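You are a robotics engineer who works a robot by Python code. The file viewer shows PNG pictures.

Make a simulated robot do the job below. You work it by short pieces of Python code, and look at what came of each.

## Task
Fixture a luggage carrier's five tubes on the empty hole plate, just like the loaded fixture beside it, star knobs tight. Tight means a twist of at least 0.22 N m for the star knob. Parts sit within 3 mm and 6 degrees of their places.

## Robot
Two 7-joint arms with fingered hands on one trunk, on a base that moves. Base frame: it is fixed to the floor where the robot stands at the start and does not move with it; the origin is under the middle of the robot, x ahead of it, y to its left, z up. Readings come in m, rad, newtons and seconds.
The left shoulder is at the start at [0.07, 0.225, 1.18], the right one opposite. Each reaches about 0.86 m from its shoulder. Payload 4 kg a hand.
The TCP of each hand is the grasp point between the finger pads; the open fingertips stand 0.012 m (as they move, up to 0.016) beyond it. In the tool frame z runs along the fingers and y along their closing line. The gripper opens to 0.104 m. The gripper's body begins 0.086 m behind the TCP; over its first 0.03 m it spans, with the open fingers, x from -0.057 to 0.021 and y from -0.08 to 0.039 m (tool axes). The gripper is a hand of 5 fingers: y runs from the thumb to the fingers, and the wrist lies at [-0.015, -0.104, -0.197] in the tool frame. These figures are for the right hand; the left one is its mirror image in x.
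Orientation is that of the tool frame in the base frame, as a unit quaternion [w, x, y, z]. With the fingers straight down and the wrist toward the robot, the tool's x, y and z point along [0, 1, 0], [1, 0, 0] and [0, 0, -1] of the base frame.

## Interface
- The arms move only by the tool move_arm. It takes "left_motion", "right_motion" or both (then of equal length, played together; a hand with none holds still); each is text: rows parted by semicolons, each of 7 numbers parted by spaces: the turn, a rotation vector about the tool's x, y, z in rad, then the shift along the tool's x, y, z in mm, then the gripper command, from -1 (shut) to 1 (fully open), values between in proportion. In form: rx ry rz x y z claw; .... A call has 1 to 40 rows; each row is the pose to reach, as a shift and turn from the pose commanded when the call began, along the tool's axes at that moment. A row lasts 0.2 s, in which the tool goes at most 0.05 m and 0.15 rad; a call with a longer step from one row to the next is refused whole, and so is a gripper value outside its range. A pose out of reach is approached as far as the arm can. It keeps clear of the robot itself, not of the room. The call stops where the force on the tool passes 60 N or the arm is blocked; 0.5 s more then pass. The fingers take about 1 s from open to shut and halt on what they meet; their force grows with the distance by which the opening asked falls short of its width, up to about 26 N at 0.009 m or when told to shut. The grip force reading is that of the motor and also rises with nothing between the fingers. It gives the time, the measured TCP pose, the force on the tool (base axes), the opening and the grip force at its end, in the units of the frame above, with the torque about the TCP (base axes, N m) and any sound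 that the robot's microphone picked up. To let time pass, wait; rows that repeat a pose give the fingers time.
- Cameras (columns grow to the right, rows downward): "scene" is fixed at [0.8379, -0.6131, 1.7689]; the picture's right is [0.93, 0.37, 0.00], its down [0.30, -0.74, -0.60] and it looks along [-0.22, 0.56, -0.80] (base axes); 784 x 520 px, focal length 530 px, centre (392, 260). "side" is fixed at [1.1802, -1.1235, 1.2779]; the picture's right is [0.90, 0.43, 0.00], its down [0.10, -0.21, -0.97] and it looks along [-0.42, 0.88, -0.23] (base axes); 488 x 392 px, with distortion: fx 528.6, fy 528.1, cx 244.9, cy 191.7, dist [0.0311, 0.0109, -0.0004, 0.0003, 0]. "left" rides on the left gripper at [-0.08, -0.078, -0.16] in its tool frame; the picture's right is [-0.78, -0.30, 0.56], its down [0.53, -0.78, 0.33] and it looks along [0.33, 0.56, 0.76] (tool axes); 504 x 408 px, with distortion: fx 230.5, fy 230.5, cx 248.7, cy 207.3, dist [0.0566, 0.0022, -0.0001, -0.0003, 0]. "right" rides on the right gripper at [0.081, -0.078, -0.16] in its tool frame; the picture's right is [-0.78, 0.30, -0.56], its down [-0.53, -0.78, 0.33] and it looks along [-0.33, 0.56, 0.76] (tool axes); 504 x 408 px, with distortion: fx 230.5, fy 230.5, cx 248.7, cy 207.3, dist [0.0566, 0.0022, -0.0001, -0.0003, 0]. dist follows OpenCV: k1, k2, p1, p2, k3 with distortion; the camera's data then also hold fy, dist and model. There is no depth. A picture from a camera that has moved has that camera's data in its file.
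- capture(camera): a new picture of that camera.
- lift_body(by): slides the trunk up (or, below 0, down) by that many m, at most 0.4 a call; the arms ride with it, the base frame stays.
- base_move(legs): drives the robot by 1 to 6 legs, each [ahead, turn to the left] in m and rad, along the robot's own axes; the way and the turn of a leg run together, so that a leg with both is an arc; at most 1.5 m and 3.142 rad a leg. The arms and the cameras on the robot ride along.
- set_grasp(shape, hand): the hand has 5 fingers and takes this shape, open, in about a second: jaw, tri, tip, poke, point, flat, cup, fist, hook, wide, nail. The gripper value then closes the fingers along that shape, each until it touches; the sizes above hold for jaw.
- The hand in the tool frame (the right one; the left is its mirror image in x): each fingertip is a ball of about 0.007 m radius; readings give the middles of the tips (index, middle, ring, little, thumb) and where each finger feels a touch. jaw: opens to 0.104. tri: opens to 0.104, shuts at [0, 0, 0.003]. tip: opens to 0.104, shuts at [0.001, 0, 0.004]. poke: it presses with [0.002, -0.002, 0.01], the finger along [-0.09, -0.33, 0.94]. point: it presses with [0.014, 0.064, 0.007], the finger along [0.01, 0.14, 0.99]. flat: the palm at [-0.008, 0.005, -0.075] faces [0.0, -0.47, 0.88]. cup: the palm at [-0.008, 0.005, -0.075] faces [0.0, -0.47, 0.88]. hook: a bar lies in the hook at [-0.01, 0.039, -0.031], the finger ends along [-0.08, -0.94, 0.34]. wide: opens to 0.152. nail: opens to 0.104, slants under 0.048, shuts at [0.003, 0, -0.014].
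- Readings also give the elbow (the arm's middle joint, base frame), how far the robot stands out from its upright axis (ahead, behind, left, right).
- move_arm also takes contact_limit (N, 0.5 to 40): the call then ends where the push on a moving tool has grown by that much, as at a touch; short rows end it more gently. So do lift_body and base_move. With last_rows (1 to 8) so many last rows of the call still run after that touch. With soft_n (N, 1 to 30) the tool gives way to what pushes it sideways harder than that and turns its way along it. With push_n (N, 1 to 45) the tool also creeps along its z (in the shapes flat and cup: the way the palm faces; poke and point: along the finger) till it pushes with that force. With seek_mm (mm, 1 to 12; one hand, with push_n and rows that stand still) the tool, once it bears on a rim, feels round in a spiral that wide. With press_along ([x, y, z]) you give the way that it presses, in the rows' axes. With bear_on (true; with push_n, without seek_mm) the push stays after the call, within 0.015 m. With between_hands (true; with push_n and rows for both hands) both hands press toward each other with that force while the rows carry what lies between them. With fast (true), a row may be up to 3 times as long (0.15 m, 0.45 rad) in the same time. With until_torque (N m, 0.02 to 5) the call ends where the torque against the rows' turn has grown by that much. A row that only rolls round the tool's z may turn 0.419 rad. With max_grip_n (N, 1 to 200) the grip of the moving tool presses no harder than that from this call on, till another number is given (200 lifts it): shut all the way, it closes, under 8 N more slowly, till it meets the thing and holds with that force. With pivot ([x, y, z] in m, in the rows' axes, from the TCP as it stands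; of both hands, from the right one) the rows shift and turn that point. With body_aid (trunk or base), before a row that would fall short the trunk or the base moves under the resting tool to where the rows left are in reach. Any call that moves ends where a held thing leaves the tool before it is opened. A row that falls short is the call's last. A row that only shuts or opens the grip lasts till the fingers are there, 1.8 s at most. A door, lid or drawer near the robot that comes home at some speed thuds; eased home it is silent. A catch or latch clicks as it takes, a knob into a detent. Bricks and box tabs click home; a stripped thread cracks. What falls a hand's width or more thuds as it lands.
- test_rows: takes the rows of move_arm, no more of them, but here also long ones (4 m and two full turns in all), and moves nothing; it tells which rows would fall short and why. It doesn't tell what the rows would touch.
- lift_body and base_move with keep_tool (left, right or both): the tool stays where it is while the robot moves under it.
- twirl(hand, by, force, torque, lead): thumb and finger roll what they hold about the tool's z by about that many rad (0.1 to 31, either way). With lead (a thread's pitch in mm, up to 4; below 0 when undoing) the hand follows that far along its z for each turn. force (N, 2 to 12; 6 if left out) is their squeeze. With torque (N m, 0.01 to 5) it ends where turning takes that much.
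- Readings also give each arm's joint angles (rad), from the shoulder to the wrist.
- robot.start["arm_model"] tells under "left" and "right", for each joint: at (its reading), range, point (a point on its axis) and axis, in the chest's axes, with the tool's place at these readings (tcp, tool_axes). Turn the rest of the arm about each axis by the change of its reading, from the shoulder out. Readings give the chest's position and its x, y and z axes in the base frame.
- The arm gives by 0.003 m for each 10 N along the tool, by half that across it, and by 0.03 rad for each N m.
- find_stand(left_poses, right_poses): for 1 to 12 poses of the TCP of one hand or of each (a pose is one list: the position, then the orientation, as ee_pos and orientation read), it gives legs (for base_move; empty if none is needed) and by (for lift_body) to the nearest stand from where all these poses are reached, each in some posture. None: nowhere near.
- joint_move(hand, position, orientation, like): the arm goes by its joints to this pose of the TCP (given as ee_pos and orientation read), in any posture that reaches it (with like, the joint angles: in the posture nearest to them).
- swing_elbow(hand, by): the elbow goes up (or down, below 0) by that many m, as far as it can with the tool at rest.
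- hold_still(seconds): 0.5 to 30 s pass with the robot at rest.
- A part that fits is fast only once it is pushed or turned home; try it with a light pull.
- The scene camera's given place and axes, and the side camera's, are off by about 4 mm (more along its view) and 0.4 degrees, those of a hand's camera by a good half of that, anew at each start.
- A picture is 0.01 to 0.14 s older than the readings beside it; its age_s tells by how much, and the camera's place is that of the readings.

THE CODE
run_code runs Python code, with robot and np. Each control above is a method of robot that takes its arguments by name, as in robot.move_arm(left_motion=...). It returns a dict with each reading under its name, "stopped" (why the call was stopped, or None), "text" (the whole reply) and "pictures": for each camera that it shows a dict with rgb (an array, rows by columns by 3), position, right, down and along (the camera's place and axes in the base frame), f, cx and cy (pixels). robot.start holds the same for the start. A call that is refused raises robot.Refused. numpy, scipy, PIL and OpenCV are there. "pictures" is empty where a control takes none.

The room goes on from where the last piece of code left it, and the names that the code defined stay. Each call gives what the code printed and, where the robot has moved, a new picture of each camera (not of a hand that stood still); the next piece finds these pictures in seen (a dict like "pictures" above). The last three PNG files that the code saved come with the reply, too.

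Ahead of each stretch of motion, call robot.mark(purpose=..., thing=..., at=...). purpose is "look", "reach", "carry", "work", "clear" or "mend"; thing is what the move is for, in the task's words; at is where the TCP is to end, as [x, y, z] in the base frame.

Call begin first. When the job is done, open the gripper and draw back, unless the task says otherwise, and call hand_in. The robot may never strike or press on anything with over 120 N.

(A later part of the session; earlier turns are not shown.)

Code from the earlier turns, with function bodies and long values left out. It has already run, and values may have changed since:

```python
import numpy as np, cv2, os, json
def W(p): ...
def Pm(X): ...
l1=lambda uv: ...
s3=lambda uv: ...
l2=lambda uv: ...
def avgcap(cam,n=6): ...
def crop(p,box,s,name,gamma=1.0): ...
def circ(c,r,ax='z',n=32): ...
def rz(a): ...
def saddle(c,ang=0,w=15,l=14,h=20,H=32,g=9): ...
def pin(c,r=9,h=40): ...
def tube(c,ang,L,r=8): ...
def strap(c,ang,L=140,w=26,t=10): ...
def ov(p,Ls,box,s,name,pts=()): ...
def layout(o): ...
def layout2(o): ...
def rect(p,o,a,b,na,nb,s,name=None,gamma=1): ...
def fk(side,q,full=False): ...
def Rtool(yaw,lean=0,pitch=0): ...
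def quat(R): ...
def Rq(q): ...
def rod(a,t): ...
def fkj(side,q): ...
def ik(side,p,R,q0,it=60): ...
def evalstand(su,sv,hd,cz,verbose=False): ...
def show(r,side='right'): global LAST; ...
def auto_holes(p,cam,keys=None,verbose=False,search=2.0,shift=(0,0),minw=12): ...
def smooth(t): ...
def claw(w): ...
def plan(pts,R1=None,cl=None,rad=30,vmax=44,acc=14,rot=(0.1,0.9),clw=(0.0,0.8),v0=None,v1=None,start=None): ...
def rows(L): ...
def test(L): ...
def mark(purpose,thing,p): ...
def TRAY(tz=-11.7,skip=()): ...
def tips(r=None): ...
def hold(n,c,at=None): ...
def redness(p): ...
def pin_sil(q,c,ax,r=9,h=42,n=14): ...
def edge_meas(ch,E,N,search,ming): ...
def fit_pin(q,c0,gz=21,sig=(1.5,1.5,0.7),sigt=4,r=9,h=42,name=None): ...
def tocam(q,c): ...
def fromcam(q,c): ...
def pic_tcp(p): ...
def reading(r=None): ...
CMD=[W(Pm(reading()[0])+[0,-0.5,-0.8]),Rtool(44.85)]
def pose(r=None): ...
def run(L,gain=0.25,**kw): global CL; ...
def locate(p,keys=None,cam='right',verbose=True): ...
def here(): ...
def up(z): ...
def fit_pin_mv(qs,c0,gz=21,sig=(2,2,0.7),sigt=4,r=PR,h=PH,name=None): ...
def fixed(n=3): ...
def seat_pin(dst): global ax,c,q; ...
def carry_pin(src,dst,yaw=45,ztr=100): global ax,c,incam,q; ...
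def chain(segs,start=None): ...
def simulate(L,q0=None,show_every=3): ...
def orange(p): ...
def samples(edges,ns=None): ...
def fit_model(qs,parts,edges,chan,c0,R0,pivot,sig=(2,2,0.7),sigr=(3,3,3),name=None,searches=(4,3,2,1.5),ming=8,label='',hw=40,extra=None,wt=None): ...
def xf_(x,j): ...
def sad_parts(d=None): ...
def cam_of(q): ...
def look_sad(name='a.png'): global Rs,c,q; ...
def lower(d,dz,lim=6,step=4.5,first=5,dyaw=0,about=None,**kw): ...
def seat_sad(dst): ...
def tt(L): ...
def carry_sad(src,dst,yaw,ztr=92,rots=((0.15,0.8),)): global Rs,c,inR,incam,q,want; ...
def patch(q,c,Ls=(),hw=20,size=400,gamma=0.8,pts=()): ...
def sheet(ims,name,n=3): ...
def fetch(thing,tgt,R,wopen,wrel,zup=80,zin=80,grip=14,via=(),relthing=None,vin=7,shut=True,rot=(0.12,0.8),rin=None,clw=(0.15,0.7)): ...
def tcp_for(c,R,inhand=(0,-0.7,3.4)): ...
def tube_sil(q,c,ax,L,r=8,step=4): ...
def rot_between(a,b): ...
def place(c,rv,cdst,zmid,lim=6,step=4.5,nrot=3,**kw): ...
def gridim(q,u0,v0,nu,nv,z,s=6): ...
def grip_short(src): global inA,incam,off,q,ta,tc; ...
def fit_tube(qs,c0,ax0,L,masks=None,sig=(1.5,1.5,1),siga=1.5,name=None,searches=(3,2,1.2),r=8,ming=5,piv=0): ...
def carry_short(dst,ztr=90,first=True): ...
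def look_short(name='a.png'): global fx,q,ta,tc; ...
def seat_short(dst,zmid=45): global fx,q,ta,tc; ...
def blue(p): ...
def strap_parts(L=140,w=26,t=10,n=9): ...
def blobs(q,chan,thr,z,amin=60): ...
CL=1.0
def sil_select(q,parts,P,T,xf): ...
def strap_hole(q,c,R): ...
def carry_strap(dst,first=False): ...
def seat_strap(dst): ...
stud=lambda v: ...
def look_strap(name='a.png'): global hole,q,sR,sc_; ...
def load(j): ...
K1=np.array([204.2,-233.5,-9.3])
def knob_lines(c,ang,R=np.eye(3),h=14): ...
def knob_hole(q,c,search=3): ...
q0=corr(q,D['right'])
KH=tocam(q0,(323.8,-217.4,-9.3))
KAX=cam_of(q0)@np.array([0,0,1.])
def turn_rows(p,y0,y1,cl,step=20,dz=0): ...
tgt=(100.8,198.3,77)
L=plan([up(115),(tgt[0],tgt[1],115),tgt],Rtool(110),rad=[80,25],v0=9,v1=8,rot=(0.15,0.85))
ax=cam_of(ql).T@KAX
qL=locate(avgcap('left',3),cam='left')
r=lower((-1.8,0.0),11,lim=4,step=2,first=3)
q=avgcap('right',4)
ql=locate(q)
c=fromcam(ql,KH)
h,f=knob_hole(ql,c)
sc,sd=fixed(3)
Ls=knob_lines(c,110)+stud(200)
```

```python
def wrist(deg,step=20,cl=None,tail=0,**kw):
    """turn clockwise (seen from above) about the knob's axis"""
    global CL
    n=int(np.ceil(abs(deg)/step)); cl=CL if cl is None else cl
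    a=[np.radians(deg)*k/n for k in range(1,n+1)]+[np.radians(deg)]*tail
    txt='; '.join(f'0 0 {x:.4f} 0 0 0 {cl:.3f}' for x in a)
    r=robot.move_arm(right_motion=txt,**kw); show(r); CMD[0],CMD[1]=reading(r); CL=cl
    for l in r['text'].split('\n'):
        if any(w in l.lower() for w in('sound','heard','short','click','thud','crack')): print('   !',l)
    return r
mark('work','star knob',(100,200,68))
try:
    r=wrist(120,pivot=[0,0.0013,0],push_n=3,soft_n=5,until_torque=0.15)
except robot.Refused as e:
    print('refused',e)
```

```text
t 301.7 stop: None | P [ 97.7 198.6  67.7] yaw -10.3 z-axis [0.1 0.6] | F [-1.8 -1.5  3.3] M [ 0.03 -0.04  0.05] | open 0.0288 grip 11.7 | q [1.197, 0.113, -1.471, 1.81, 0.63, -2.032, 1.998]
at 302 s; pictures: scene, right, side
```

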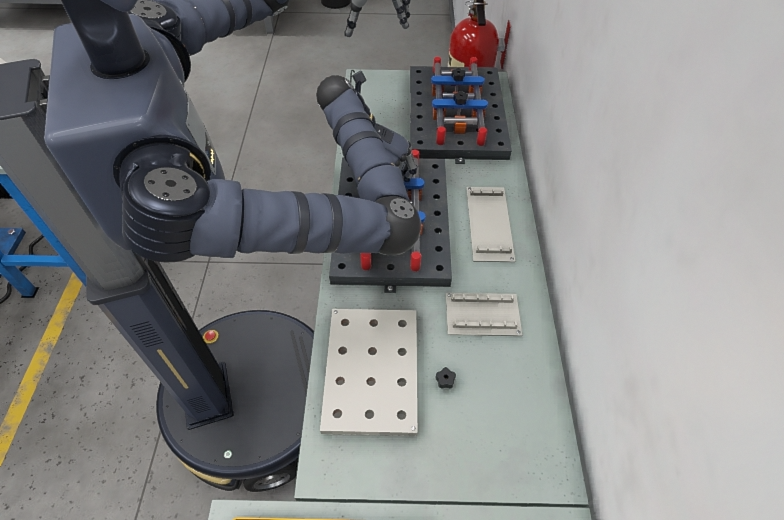

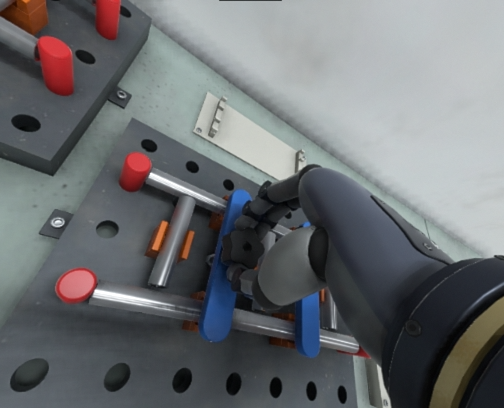

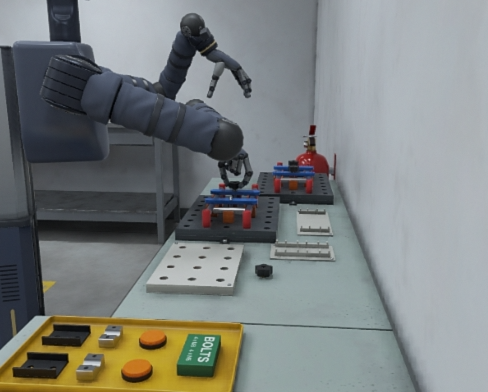

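```python
q=avgcap('right',4); ql=locate(q)
c=fromcam(ql,KH); print('knob top pred',c.round(1)); print(knob_hole(ql,c))
mark('work','star knob',(97.7,198.6,70))
h=here(); R=pose()[1]
r=run([(W(h+[0,0,z]),R,CL) for z in (1,2,3,3.5)],contact_limit=5); print(r.get('right_touch'))
q2=avgcap('right',4); ql2=locate(q2)
c2=fromcam(ql2,KH); print('knob top pred',c2.round(1)); print(knob_hole(ql2,c2))
sheet([patch(ql,c,knob_lines(c,-10),hw=40,size=640,gamma=0.6),patch(ql2,c2,knob_lines(c2,-10),hw=40,size=640,gamma=0.6)],'a.png',2)
```

```text
holes 10 rms 0.06 pic tcp [ 95.7 196.6  69.3] -> [ 96.6 199.3  68.2]
knob top pred [ 99.6 201.2  70.1]
(array([100.1, 199.3,  70.1]), (array([246.9687, 246.7973]), np.float64(0.41174256119818226), np.float64(0.24528261829782622), np.float64(11.190459305026529)))
t 303.2 stop: stopped in row 4 (right hand): the force on the tool changed by as much as was asked; the commanded pose now lies on the row's line, as far along as the tool got | P [ 98.6 199.3  68.7] yaw -10.2 z-axis [-0.1 -0.1] | F [-0.2 -2.9 -1.9] M [-0.06 -0.04  0.03] | open 0.0277 grip 12.1 | q [1.316, 0.117, -1.587, 1.808, 0.768, -1.951, 2.1]
[[0.0077, 0.0169, 0.0037], [-0.0059, 0.016, 0.0042], None, None, [0.0005, -0.0159, 0.003]]
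   holes 9 rms 0.08 pic tcp [ 94.9 197.6  68.5] -> [ 96.8 198.4  68.9]
knob top pred [ 99.7 200.4  70.9]
(array([ 99.6, 199.6,  70.9]), (array([245.7321, 247.134 ]), np.float64(0.26780694368684155), np.float64(0.2002132179500722), np.float64(9.450603480731434)))
at 303 s; pictures: scene, side, a.png
```

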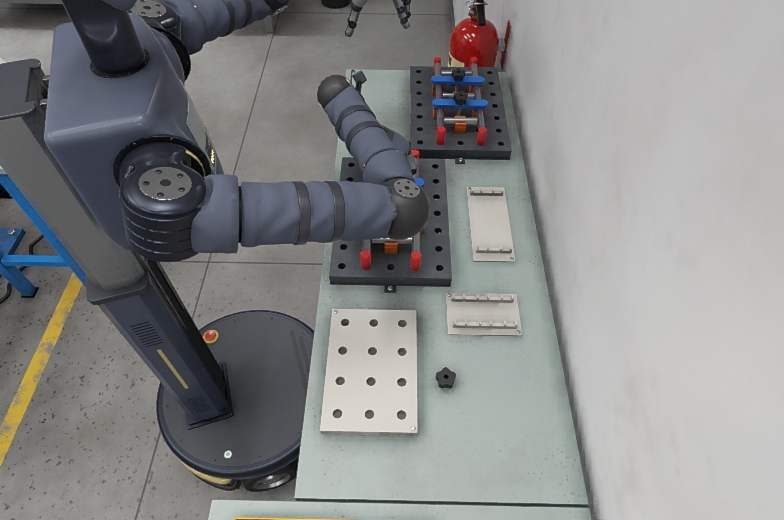

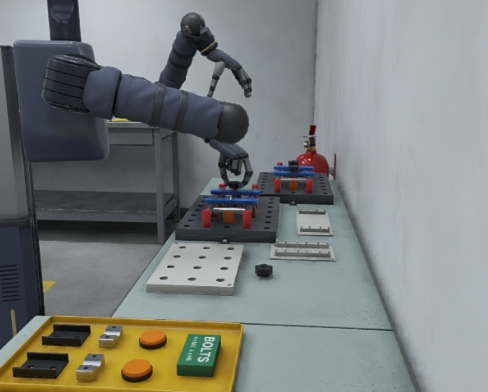

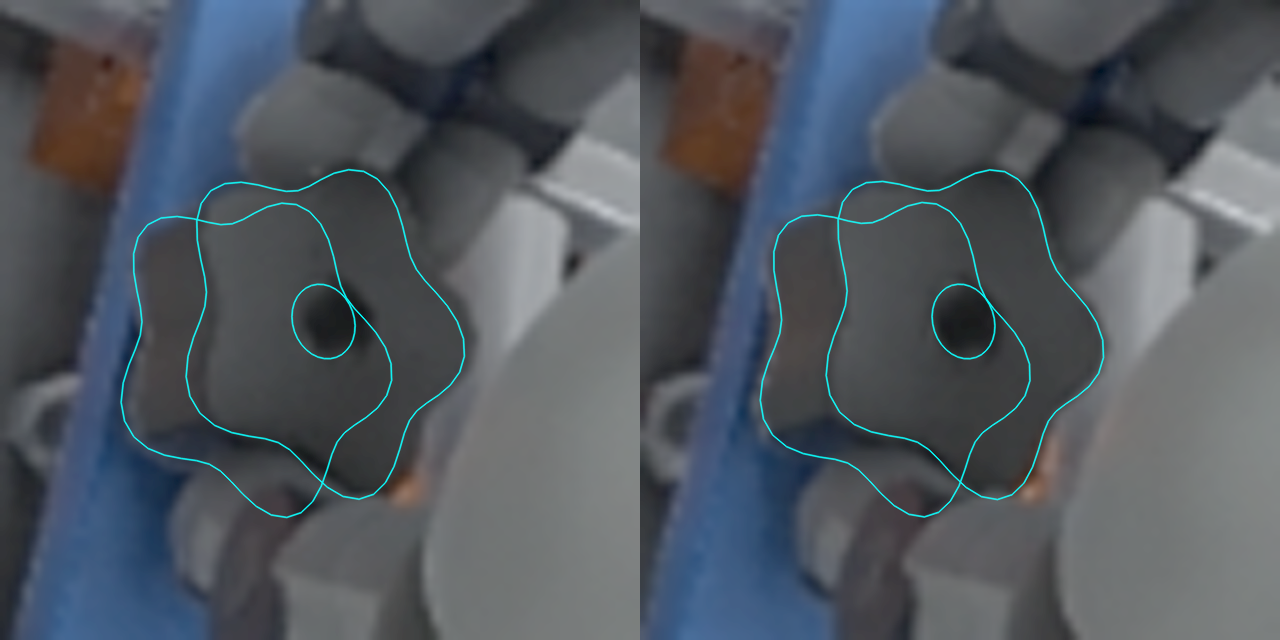

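```python
tgt=(204.7,-233.8,-12.3)
R=Rtool(90)
L=plan([up(118),(tgt[0],tgt[1],100),tgt],R,claw(46),rad=[30,70],v1=5,clw=(0.15,0.7),rot=(0.12,0.75))
print(len(L),tt(L)); print(np.array([Pm(l[0]) for l in L]).round(0).tolist())
print(robot.test_rows(right_motion=rows(L))['text'][:1500])
```

```text
24 every row is in reach
[[99.0, 199.0, 77.0], [99.0, 198.0, 99.0], [105.0, 172.0, 117.0], [115.0, 133.0, 115.0], [122.0, 103.0, 114.0], [129.0, 77.0, 113.0], [134.0, 54.0, 112.0], [140.0, 32.0, 111.0], [145.0, 10.0, 110.0], [150.0, -11.0, 109.0], [155.0, -32.0, 108.0], [161.0, -54.0, 107.0], [166.0, -76.0, 107.0], [172.0, -101.0, 106.0], [179.0, -128.0, 104.0], [187.0, -161.0, 103.0], [196.0, -197.0, 97.0], [202.0, -221.0, 78.0], [204.0, -232.0, 53.0], [205.0, -234.0, 30.0], [205.0, -234.0, 13.0], [205.0, -234.0, -0.0], [205.0, -234.0, -9.0], [205.0, -234.0, -12.0]]
every row is in reach
right fingertips at the last pose, as now bent (base frame): [[0.765, -0.177, 0.877], [0.782, -0.172, 0.877], [0.805, -0.188, 0.947], [0.817, -0.186, 0.952], [0.788, -0.213, 0.878]]
at 303 s; pictures: scene, side
```

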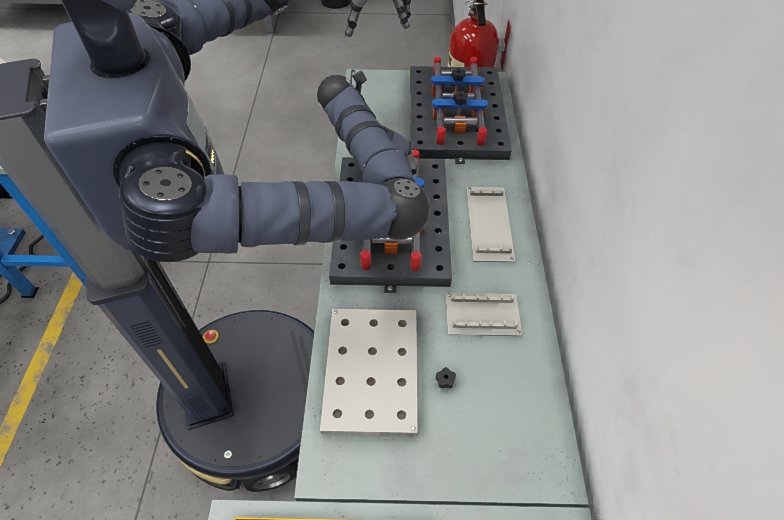

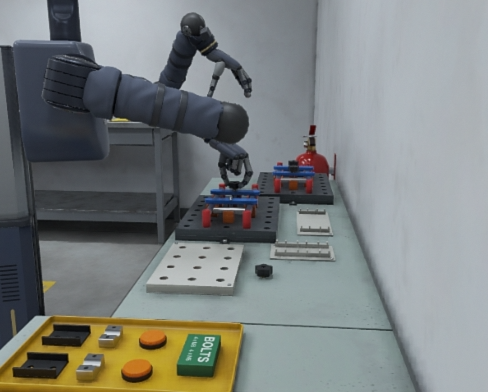

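```python
mark('clear','star knob',up(118))
run(hold(2,claw(42)),gain=0)
mark('reach','star knob',tgt)
L=plan([up(118),(tgt[0],tgt[1],100),tgt],R,claw(46),rad=[30,70],v1=5,clw=(0.15,0.7),rot=(0.12,0.75))
r=run(L,gain=0.25)
q=avgcap('right',3); q0=locate(q)
h,f=knob_hole(q0,K1,search=5); print(h,f,pic_tcp(q0).round(1))
sheet([patch(q0,h,knob_lines(h,90),hw=50,size=600),patch(q0,h,(),hw=50,size=600)],'a.png',2)
```

```text
t 304.9 stop: None | P [ 98.5 200.7  67.9] yaw -10.1 z-axis [-0.2  0. ] | F [-0.4  0.5  0.9] M [0.01 0.04 0.01] | open 0.041 grip 0.1 | q [1.307, 0.115, -1.571, 1.805, 0.759, -1.962, 2.086]
   read-cmd [-0.1  1.4 -0.8] [ 0.13 -0.56 -0.16]
t 310.0 stop: None | P [ 204.4 -232.1   -8.5] yaw 90.1 z-axis [-0.1 -0.6] | F [ 1.1  0.  -0.7] M [0.02 0.02 0.  ] | open 0.0441 grip 0.0 | q [1.461, 1.428, -1.958, 1.604, 2.272, -0.871, -1.473]
   read-cmd [-0.3  1.7  3.8] [ 0.56  0.1  -0.05]
   holes 8 rms 0.07 pic tcp [ 207.2 -234.4   -7.3] -> [ 206.8 -235.5   -7.1]
[ 203.8 -234.1   -9.3] (array([241.4283, 248.575 ]), np.float64(0.42083374734150364), np.float64(0.09968241665287564), np.float64(20.685343970704015)) [ 206.8 -235.5   -7.1]
at 310 s; pictures: scene, right, side, a.png
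```

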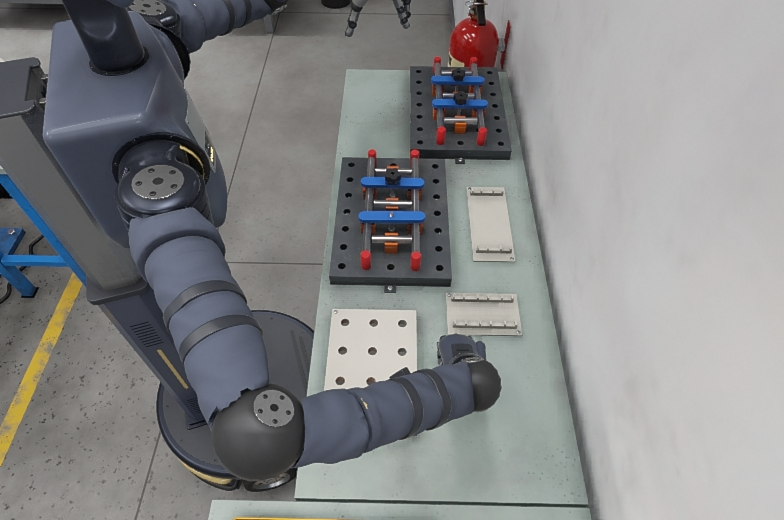

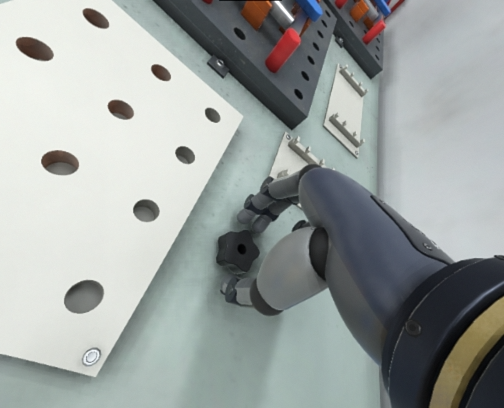

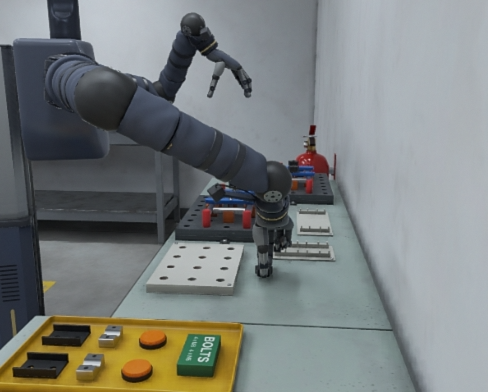

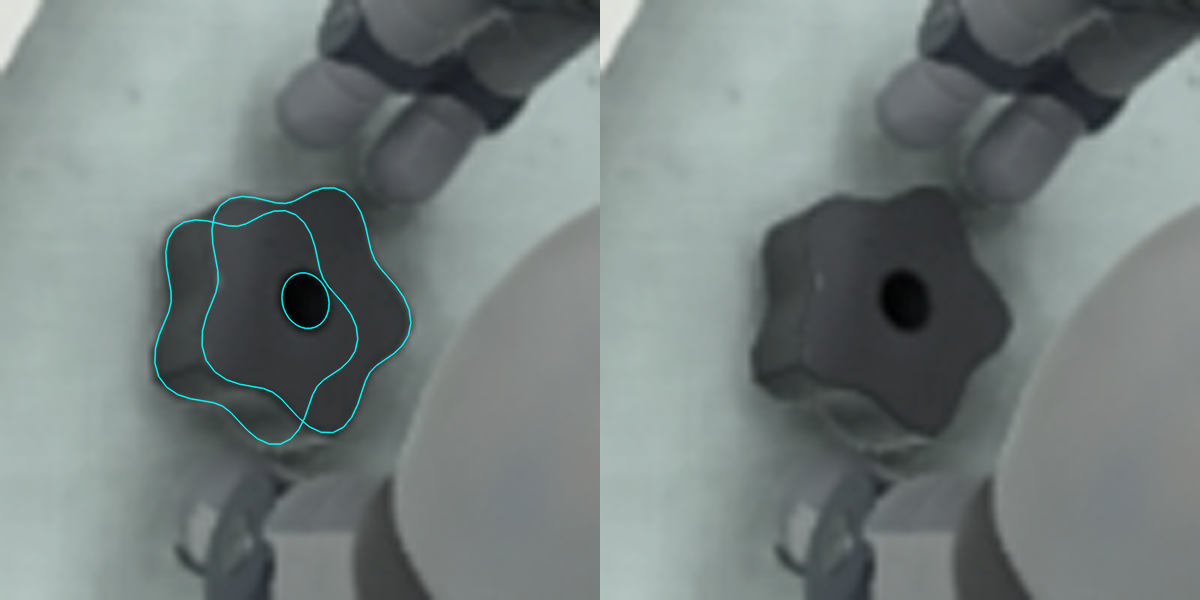

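```python
CMD[0],CMD[1]=reading()
t2=here()+[-0.6,-1.2,-4.0]
mark('reach','star knob',t2)
L=plan([t2],Rtool(90),vmax=4,acc=4,rot=(0,1))
L+=hold(3,-1,L[-1])
r=run(L,max_grip_n=12,gain=0.15); print(r.get('right_touch'),r['right_fingertips'])
q=avgcap('right',3); q0=locate(q)
h,f=knob_hole(q0,(204,-234,-9.3),search=4); print(h,f,pic_tcp(q0).round(1), (h-pic_tcp(q0)).round(1))
KH1=tocam(q0,h); KAX1=cam_of(q0)@np.array([0,0,1.]); print(KH*1000,KH1*1000)
sheet([patch(q0,h,knob_lines(h,90),hw=50,size=600),patch(q0,h,(),hw=50,size=600)],'a.png',2)
tgt=(100.4,98.6,77)
L=plan([up(105),(tgt[0],tgt[1],110),tgt],Rtool(110),rad=[70,25],v0=9,v1=8,rot=(0.15,0.85))
print(len(L),tt(L),tt(L+turn_rows((100,100,70),110,-10,CL))); print(np.array([Pm(l[0]) for l in L]).round(0).tolist())
```

```text
t 312.3 stop: None | P [ 203.6 -234.3  -11.4] yaw 90.2 z-axis [-0.  -0.2] | F [0.6 0.1 0.5] M [ 0.03 -0.01 -0.02] | open 0.027 grip 9.2 | q [1.447, 1.426, -1.958, 1.593, 2.293, -0.862, -1.499]
   read-cmd [-0.2 -1.   1.1] [ 0.23  0.04 -0.17]
[[0.008, 0.0151, 0.0049], [-0.0057, 0.0142, 0.0034], None, None, [0.0007, -0.017, 0.0033]] [[0.0091, 0.0202, 0.0038], [-0.0092, 0.0188, 0.0029], [-0.025, -0.0068, -0.0589], [-0.0363, -0.0065, -0.0658], [-0.0017, -0.0226, 0.0034]]
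   holes 8 rms 0.04 pic tcp [ 208.3 -234.9  -10.6] -> [ 206.9 -236.   -11.7]
[ 203.7 -234.6   -9.3] (array([244.1765, 247.453 ]), np.float64(0.5151567066448662), np.float64(0.10166988727385484), np.float64(20.16348881523451)) [ 206.9 -236.   -11.7] [-3.2  1.4  2.4]
[ -3.0968  32.7839 192.3288] [ -3.7483  33.2079 191.071 ]
16 every row is in reach every row is in reach
[[204.0, -233.0, -7.0], [204.0, -233.0, 7.0], [204.0, -233.0, 29.0], [203.0, -231.0, 59.0], [197.0, -212.0, 92.0], [185.0, -174.0, 106.0], [173.0, -134.0, 106.0], [160.0, -94.0, 107.0], [148.0, -53.0, 108.0], [135.0, -13.0, 108.0], [123.0, 27.0, 109.0], [113.0, 60.0, 109.0], [105.0, 85.0, 108.0], [101.0, 98.0, 94.0], [100.0, 99.0, 82.0], [100.0, 99.0, 77.0]]
at 312 s; pictures: scene, right, side, a.png
```

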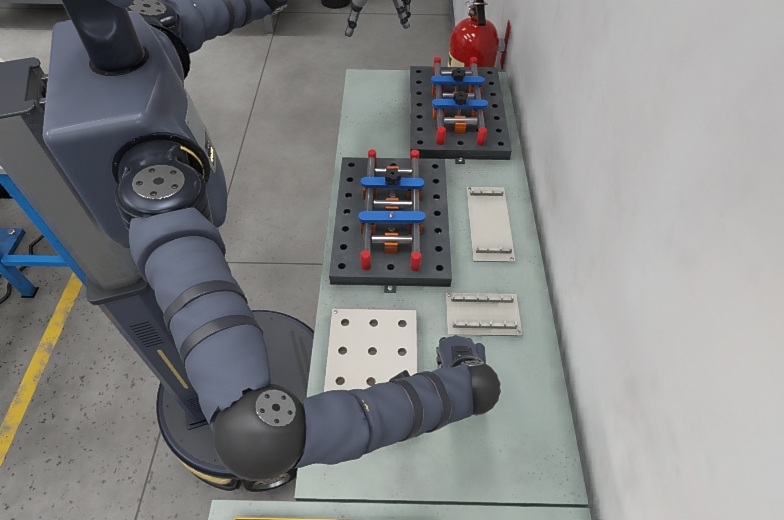

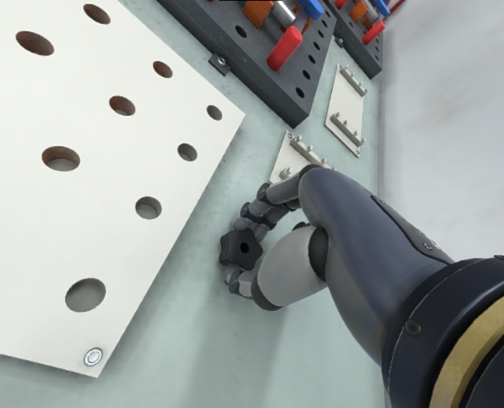

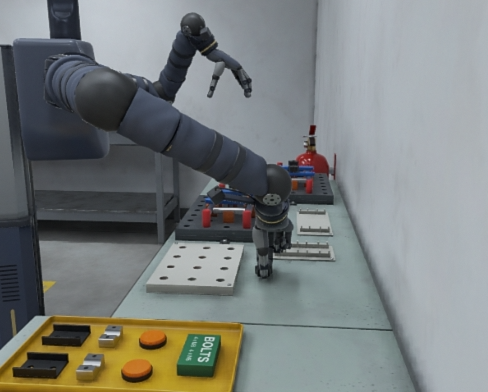

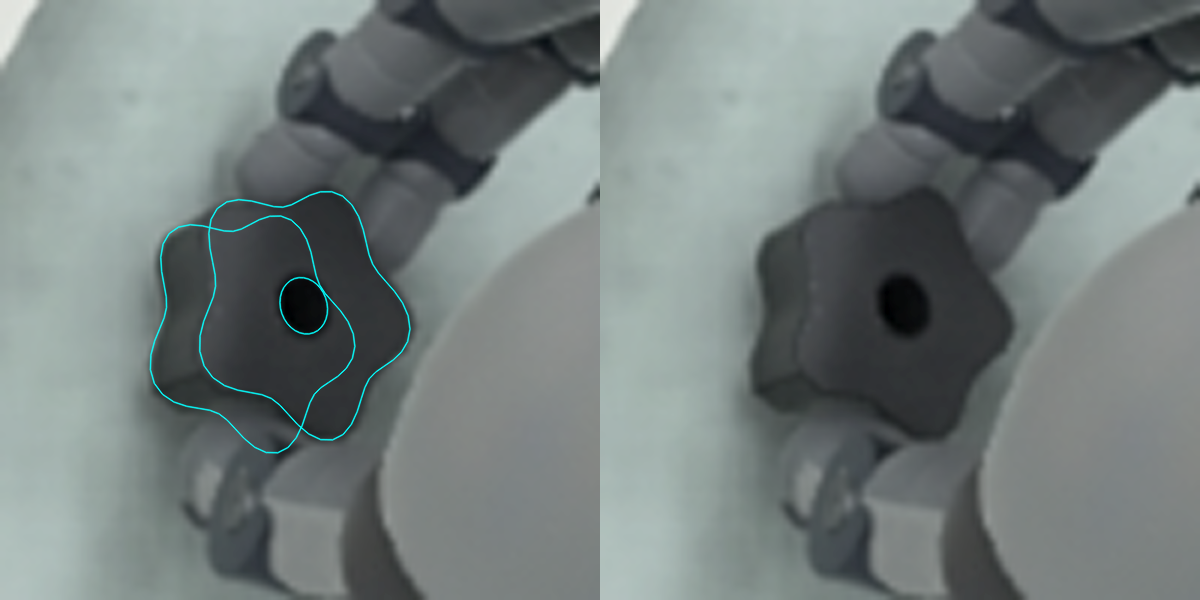

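```python
mark('carry','star knob',(tgt[0],tgt[1],70))
r=run(L); print(r.get('right_touch'))
q=avgcap('right',4); ql=locate(q)
c=fromcam(ql,KH1); c0=fromcam(ql,KH); print('knob top pred',c.round(1),c0.round(1))
h,f=knob_hole(ql,c); print(h,f); print(knob_hole(ql,c0)[0])
ax=cam_of(ql).T@KAX1; print('axis',np.degrees(ax[:2]).round(1))
sc,sd=fixed(3); qL=locate(avgcap('left',3),cam='left')
Ls=knob_lines(h,110)+stud(100)
sheet([patch(ql,c,Ls,hw=50,size=600),patch(sc,(100,100,60),Ls,hw=25,size=600),patch(sd,(100,100,60),Ls,hw=20,size=600),patch(qL,(100,150,60),Ls+knob_lines((100,200,70.5),-10),hw=40,size=600)],'a.png',2)
```

```text
t 315.9 stop: None | P [99.7 97.2 76.7] yaw 110.2 z-axis [0.1 0.1] | F [-0.2  0.1 -0.4] M [ 0.02 -0.02  0.  ] | open 0.0258 grip 11.4 | q [1.625, 0.773, -1.881, 1.946, 1.864, -0.73, -0.602]
   read-cmd [-0.7 -1.4 -0.3] [-0.07 -0.15 -0.18]
[[0.0078, 0.0143, 0.0038], [-0.007, 0.0144, 0.0026], None, None, [0.001, -0.0167, 0.0037]]
   holes 10 rms 0.06 pic tcp [104.1  97.3  76.6] -> [102.9  95.9  77.2]
knob top pred [99.4 96.1 79.6] [99.7 97.5 79.2]
[99.3 96.1 79.6] (array([244.0081, 247.3231]), np.float64(0.510387560089288), np.float64(0.1349127934481612), np.float64(17.774161369739367))
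[99.4 96.4 79.2]
axis [-0.1 -0.1]
   holes 7 rms 0.04 pic tcp [ 65.4 380.5 305.2] -> [ 65.2 380.4 305.4]
at 316 s; pictures: scene, right, side, a.png
```

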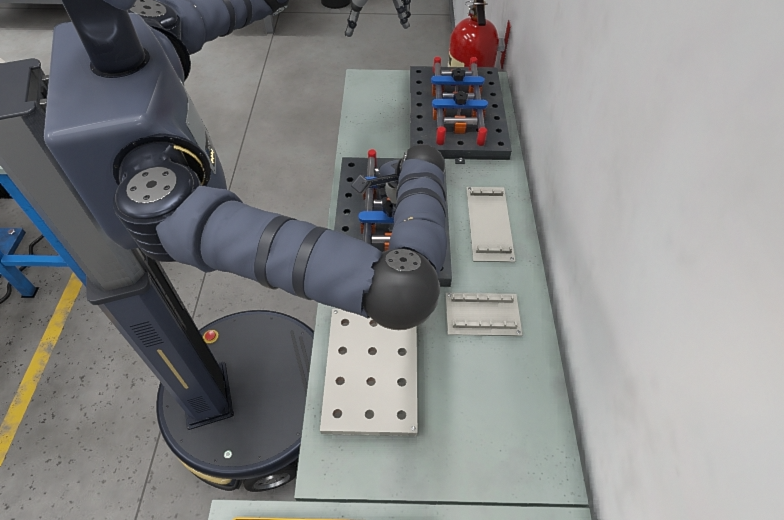

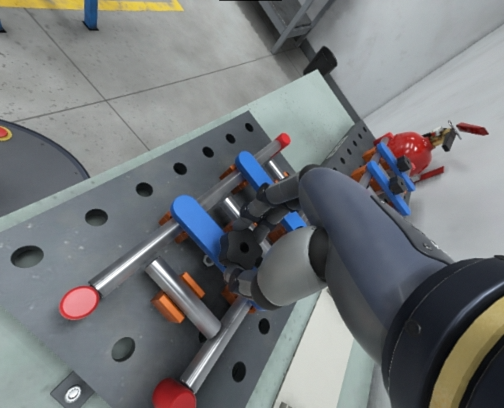

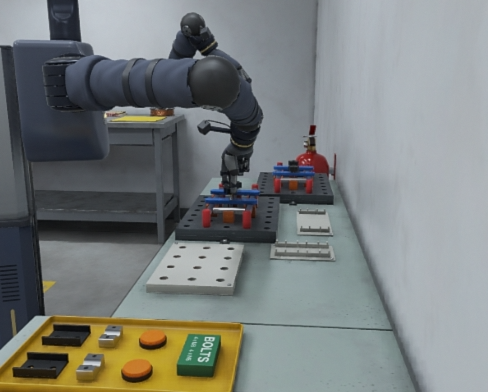

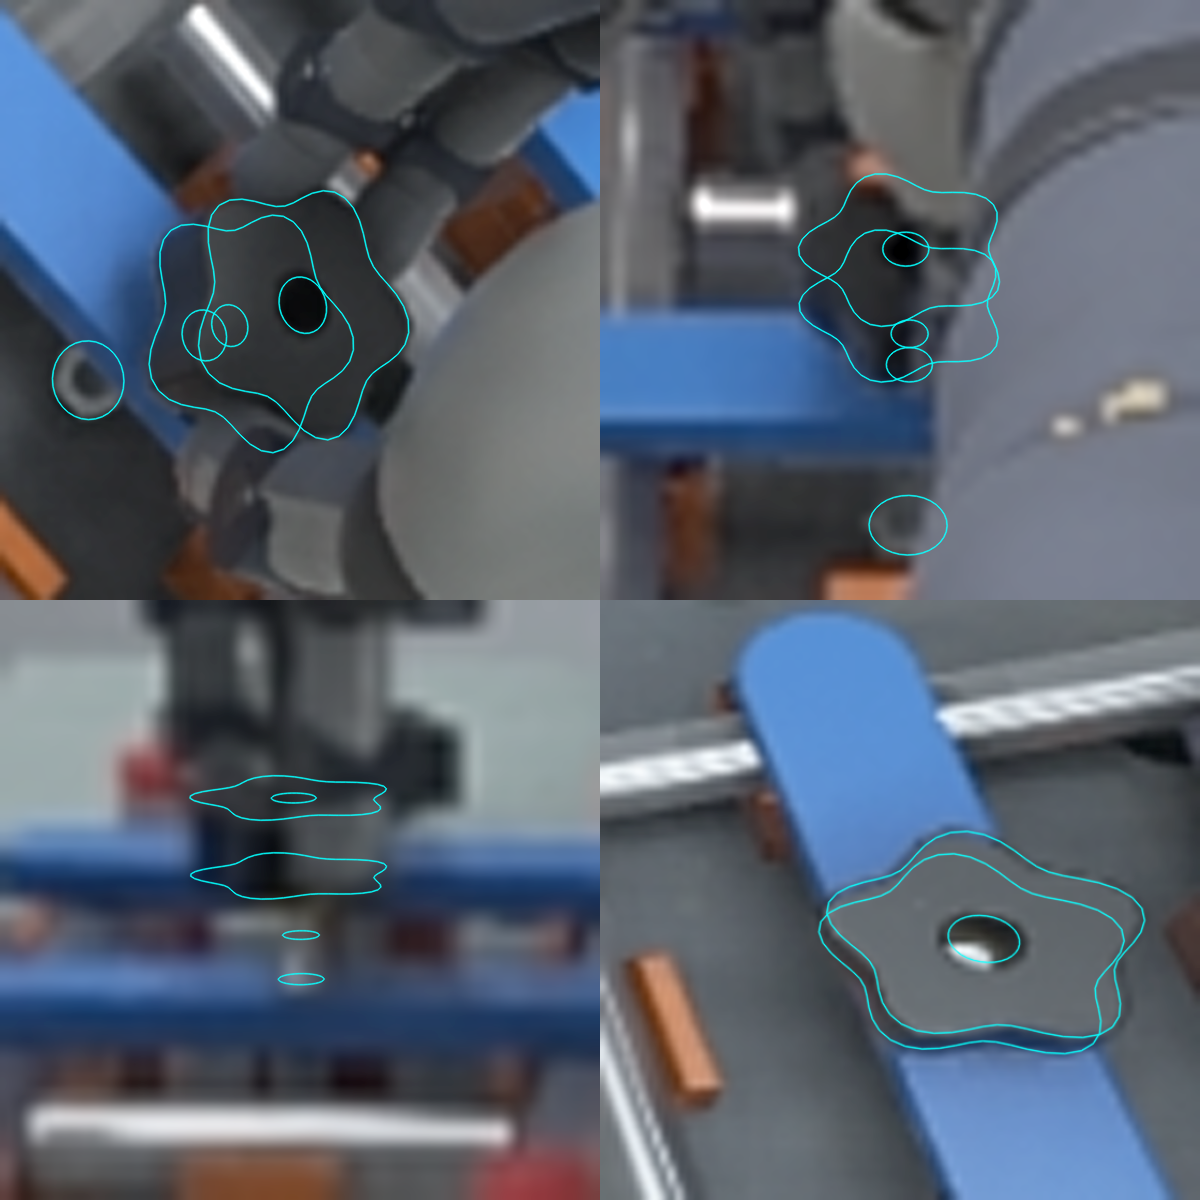

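```python
mark('carry','star knob',(100.4,100.9,68))
p0,R0=pose(); P0=Pm(p0); dd=np.array([0.7,3.7,0])
L=[(W(P0+dd*f-[0,0,z]),R0,CL) for f,z in((0.6,0.7),(1,1.8),(1,3.6),(1,5.5),(1,7.3),(1,9),(1,10.5),(1,11.5))]
r=run(L,contact_limit=4); print(r.get('right_touch'))
q=avgcap('right',4); ql=locate(q)
c=fromcam(ql,KH1); print('knob top pred',c.round(1))
h,f=knob_hole(ql,c); print(h,f)
sc,sd=fixed(3)
Ls=knob_lines(c,110)+stud(100)
sheet([patch(ql,c,Ls,hw=50,size=600),patch(sc,(100,100,60),Ls,hw=25,size=600),patch(sd,(100,100,60),Ls,hw=20,size=600),patch(ql,c,(),hw=30,size=600,gamma=0.5)],'a.png',2)
```

```text
t 317.9 stop: stopped in row 7 (right hand): the force on the tool changed by as much as was asked; the commanded pose now lies on the row's line, as far along as the tool got | P [101.  102.2  71.8] yaw 110.2 z-axis [0.1 0.1] | F [ 0.4 -0.5  1.2] M [-0.01  0.01  0.01] | open 0.0261 grip 12.1 | q [1.611, 0.757, -1.88, 1.93, 1.855, -0.723, -0.6]
[[0.0069, 0.0147, 0.0039], [-0.0069, 0.0141, 0.0029], None, None, [0.0013, -0.0174, 0.0031]]
   holes 10 rms 0.06 pic tcp [104.8 101.5  72.2] -> [104.2 100.5  72.2]
knob top pred [100.7 100.7  74.6]
[101.1 101.   74.6] (array([244.7244, 247.5244]), np.float64(0.46133355781369), np.float64(0.16362688014513752), np.float64(16.871436490123052))
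at 318 s; pictures: scene, right, side, a.png
```

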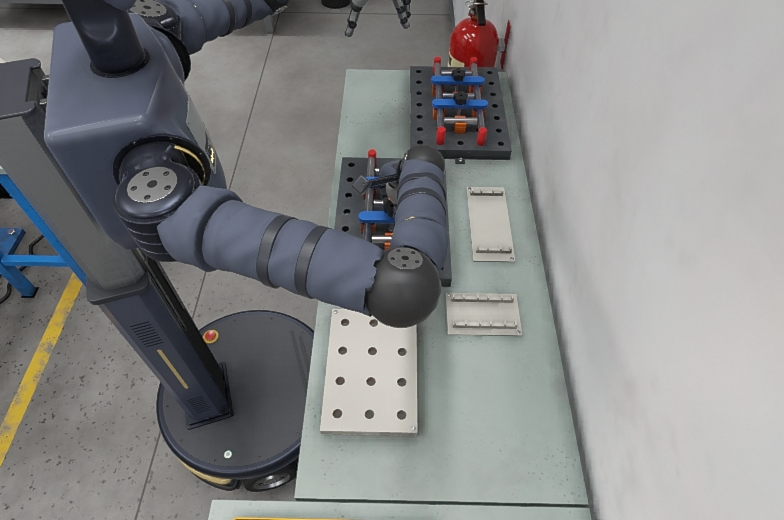

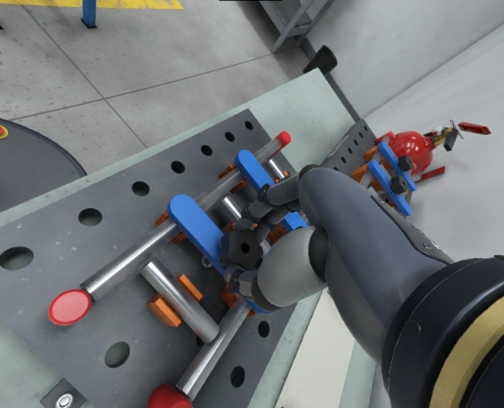

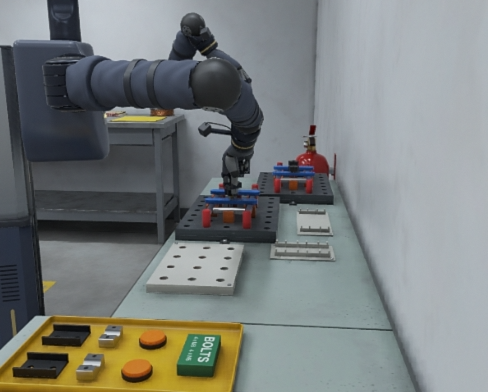

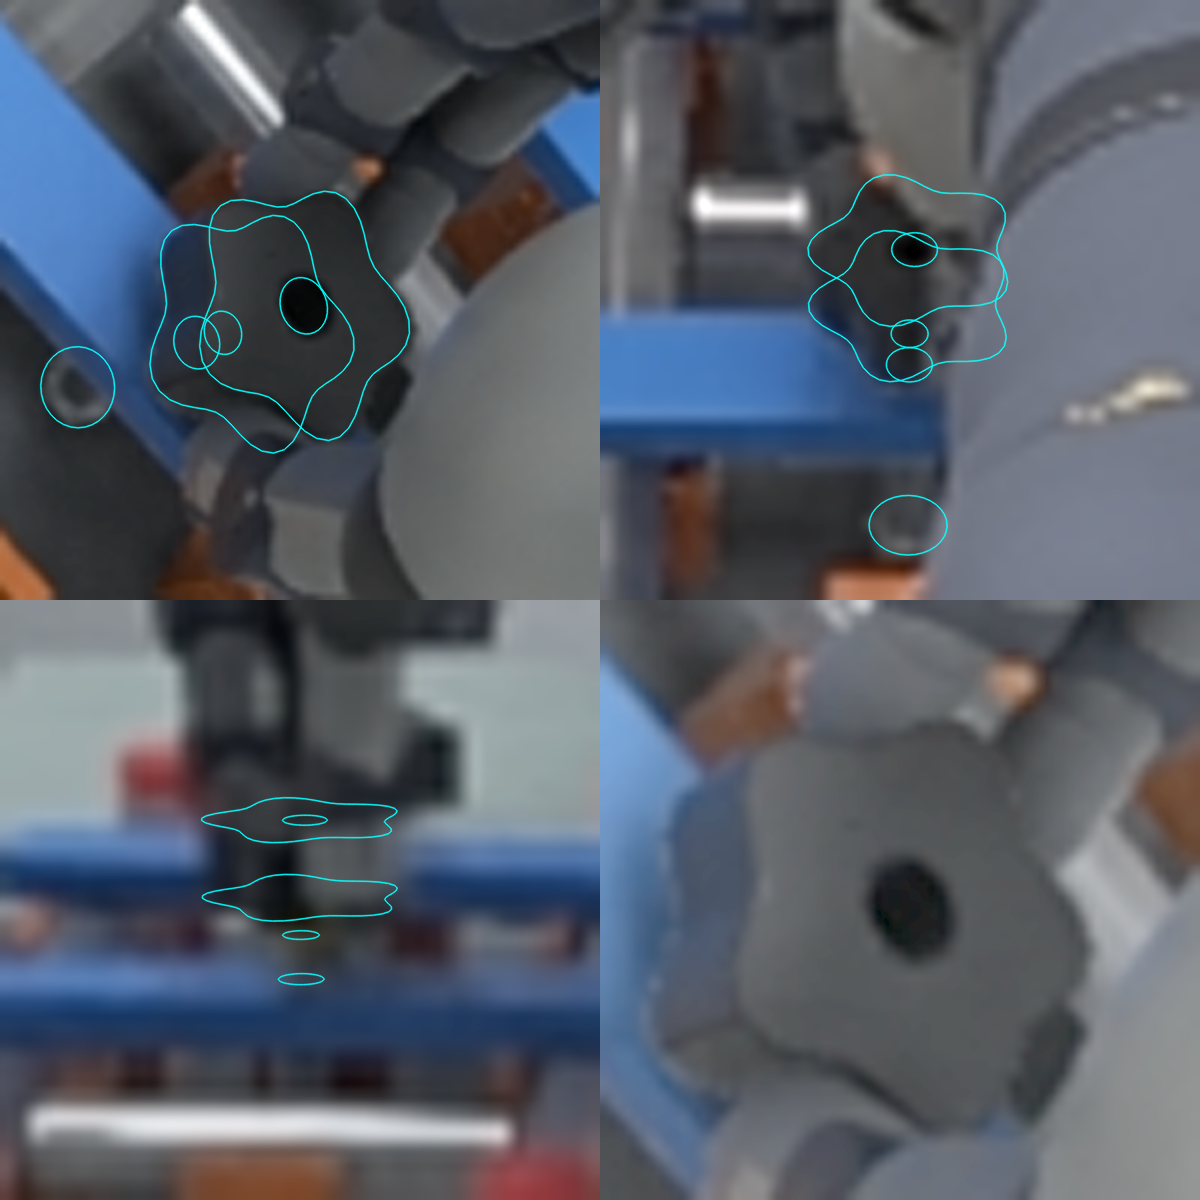

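```python
p0,R0=pose(); P0=Pm(p0); dd=np.array([-0.9,-0.9,0])
mark('carry','star knob',P0+dd-[0,0,3.6])
L=[(W(P0+dd*f-[0,0,z]),R0,CL) for f,z in((1,-0.2),(1,0.6),(1,2),(1,3.4),(1,4.8),(1,6))]
r=run(L,contact_limit=4); print(r.get('right_touch'))
q=avgcap('right',4); ql=locate(q)
c=fromcam(ql,KH1); print('knob top pred',c.round(1))
h,f=knob_hole(ql,c); print(h,f)
sc,sd=fixed(3)
Ls=knob_lines(c,110)+stud(100)
sheet([patch(ql,c,Ls,hw=50,size=600),patch(sd,(100,100,60),Ls,hw=20,size=600)],'a.png',2)
```

```text
t 319.7 stop: stopped in row 6 (right hand): the force on the tool changed by as much as was asked; the commanded pose now lies on the row's line, as far along as the tool got | P [ 99.5 102.1  68.6] yaw 110.2 z-axis [0.1 0.1] | F [0.2 1.4 1.1] M [ 0.02 -0.01  0.  ] | open 0.0252 grip 12.0 | q [1.602, 0.761, -1.88, 1.934, 1.847, -0.716, -0.599]
[[0.0083, 0.0158, 0.0031], [-0.0063, 0.0132, 0.0036], None, None, [0.0013, -0.0183, 0.0035]]
   holes 10 rms 0.08 pic tcp [103.1 101.9  69. ] -> [102.8 100.   69. ]
knob top pred [ 99.4 100.2  71.4]
[99.8 99.9 71.4] (array([244.3445, 248.0284]), np.float64(0.38896250937145654), np.float64(0.1519321173223774), np.float64(18.653721413856637))
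at 320 s; pictures: scene, right, side, a.png
```

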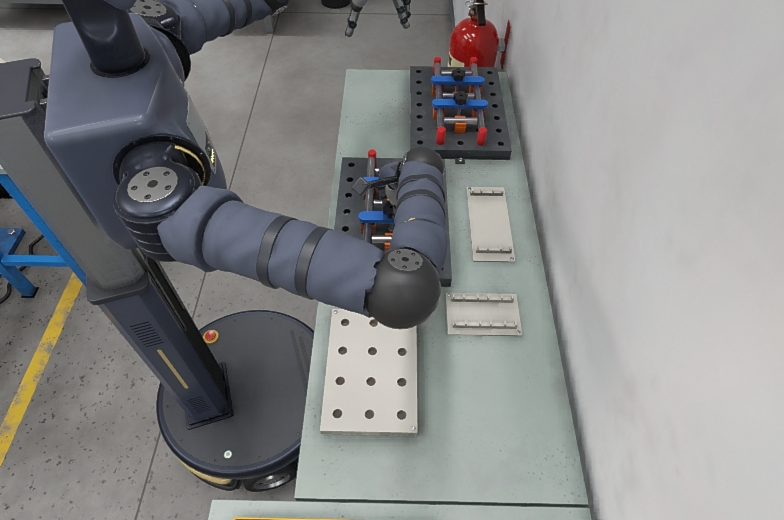

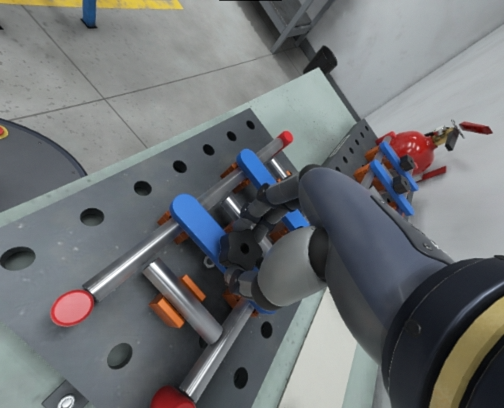

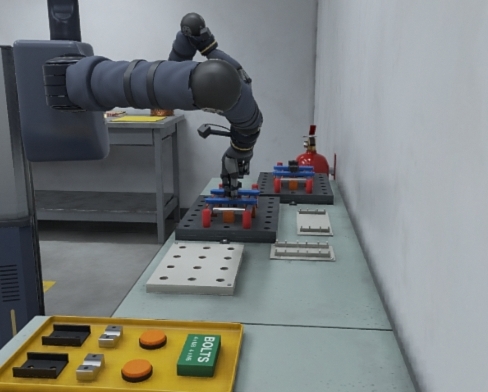

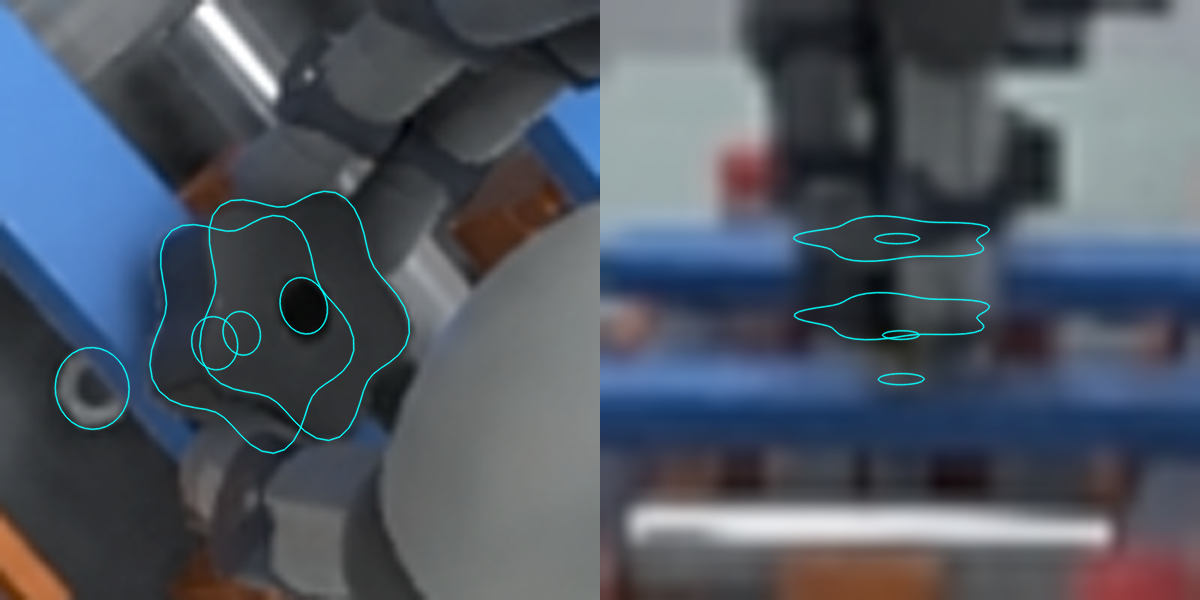

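```python
print(tt(turn_rows(here(),110,10,CL)))
mark('work','star knob',(100,101,68))
r=wrist(100,pivot=[0.0003,-0.0002,0],push_n=3,soft_n=5,until_torque=0.15)
print(r.get('right_touch'),r['right_fingertips'])
print([l for l in r['text'].split('\n') if 'allow' in l])
q=avgcap('right',4); ql=locate(q)
c=fromcam(ql,KH1); print('knob top pred',c.round(1)); print(knob_hole(ql,c))
sheet([patch(ql,c,knob_lines(c,10),hw=40,size=640,gamma=0.6),patch(ql,c,(),hw=100,size=640,gamma=0.8)],'a.png',2)
```

```text
every row is in reach
t 321.2 stop: None | P [101.1  98.3  68.2] yaw 10.1 z-axis [-0.1  0.3] | F [ 0.4 -1.2  1.1] M [-0.03  0.06  0.06] | open 0.0261 grip 11.6 | q [1.396, 0.531, -1.709, 2.229, 0.696, -1.684, 1.88]
[[0.008, 0.0141, 0.0039], [-0.005, 0.0125, 0.0031], None, None, [0.0008, -0.0179, 0.0026]] [[0.0094, 0.0183, 0.0039], [-0.0085, 0.0176, 0.0024], [-0.025, -0.0043, -0.0658], [-0.0372, -0.006, -0.0715], [-0.0006, -0.0225, 0.0027]]
["right joints allow a turn about the tool's z of: [1.222, -4.538]"]
   holes 6 rms 0.06 pic tcp [99.3 96.5 68.5] -> [99.8 97.4 68.5]
knob top pred [100.6 100.8  70.9]
(array([100. ,  99.9,  70.9]), (array([244.6062, 248.5631]), np.float64(0.41274122019512005), np.float64(0.14273945447980746), np.float64(15.407020462288177)))
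at 321 s; pictures: scene, right, side, a.png
```

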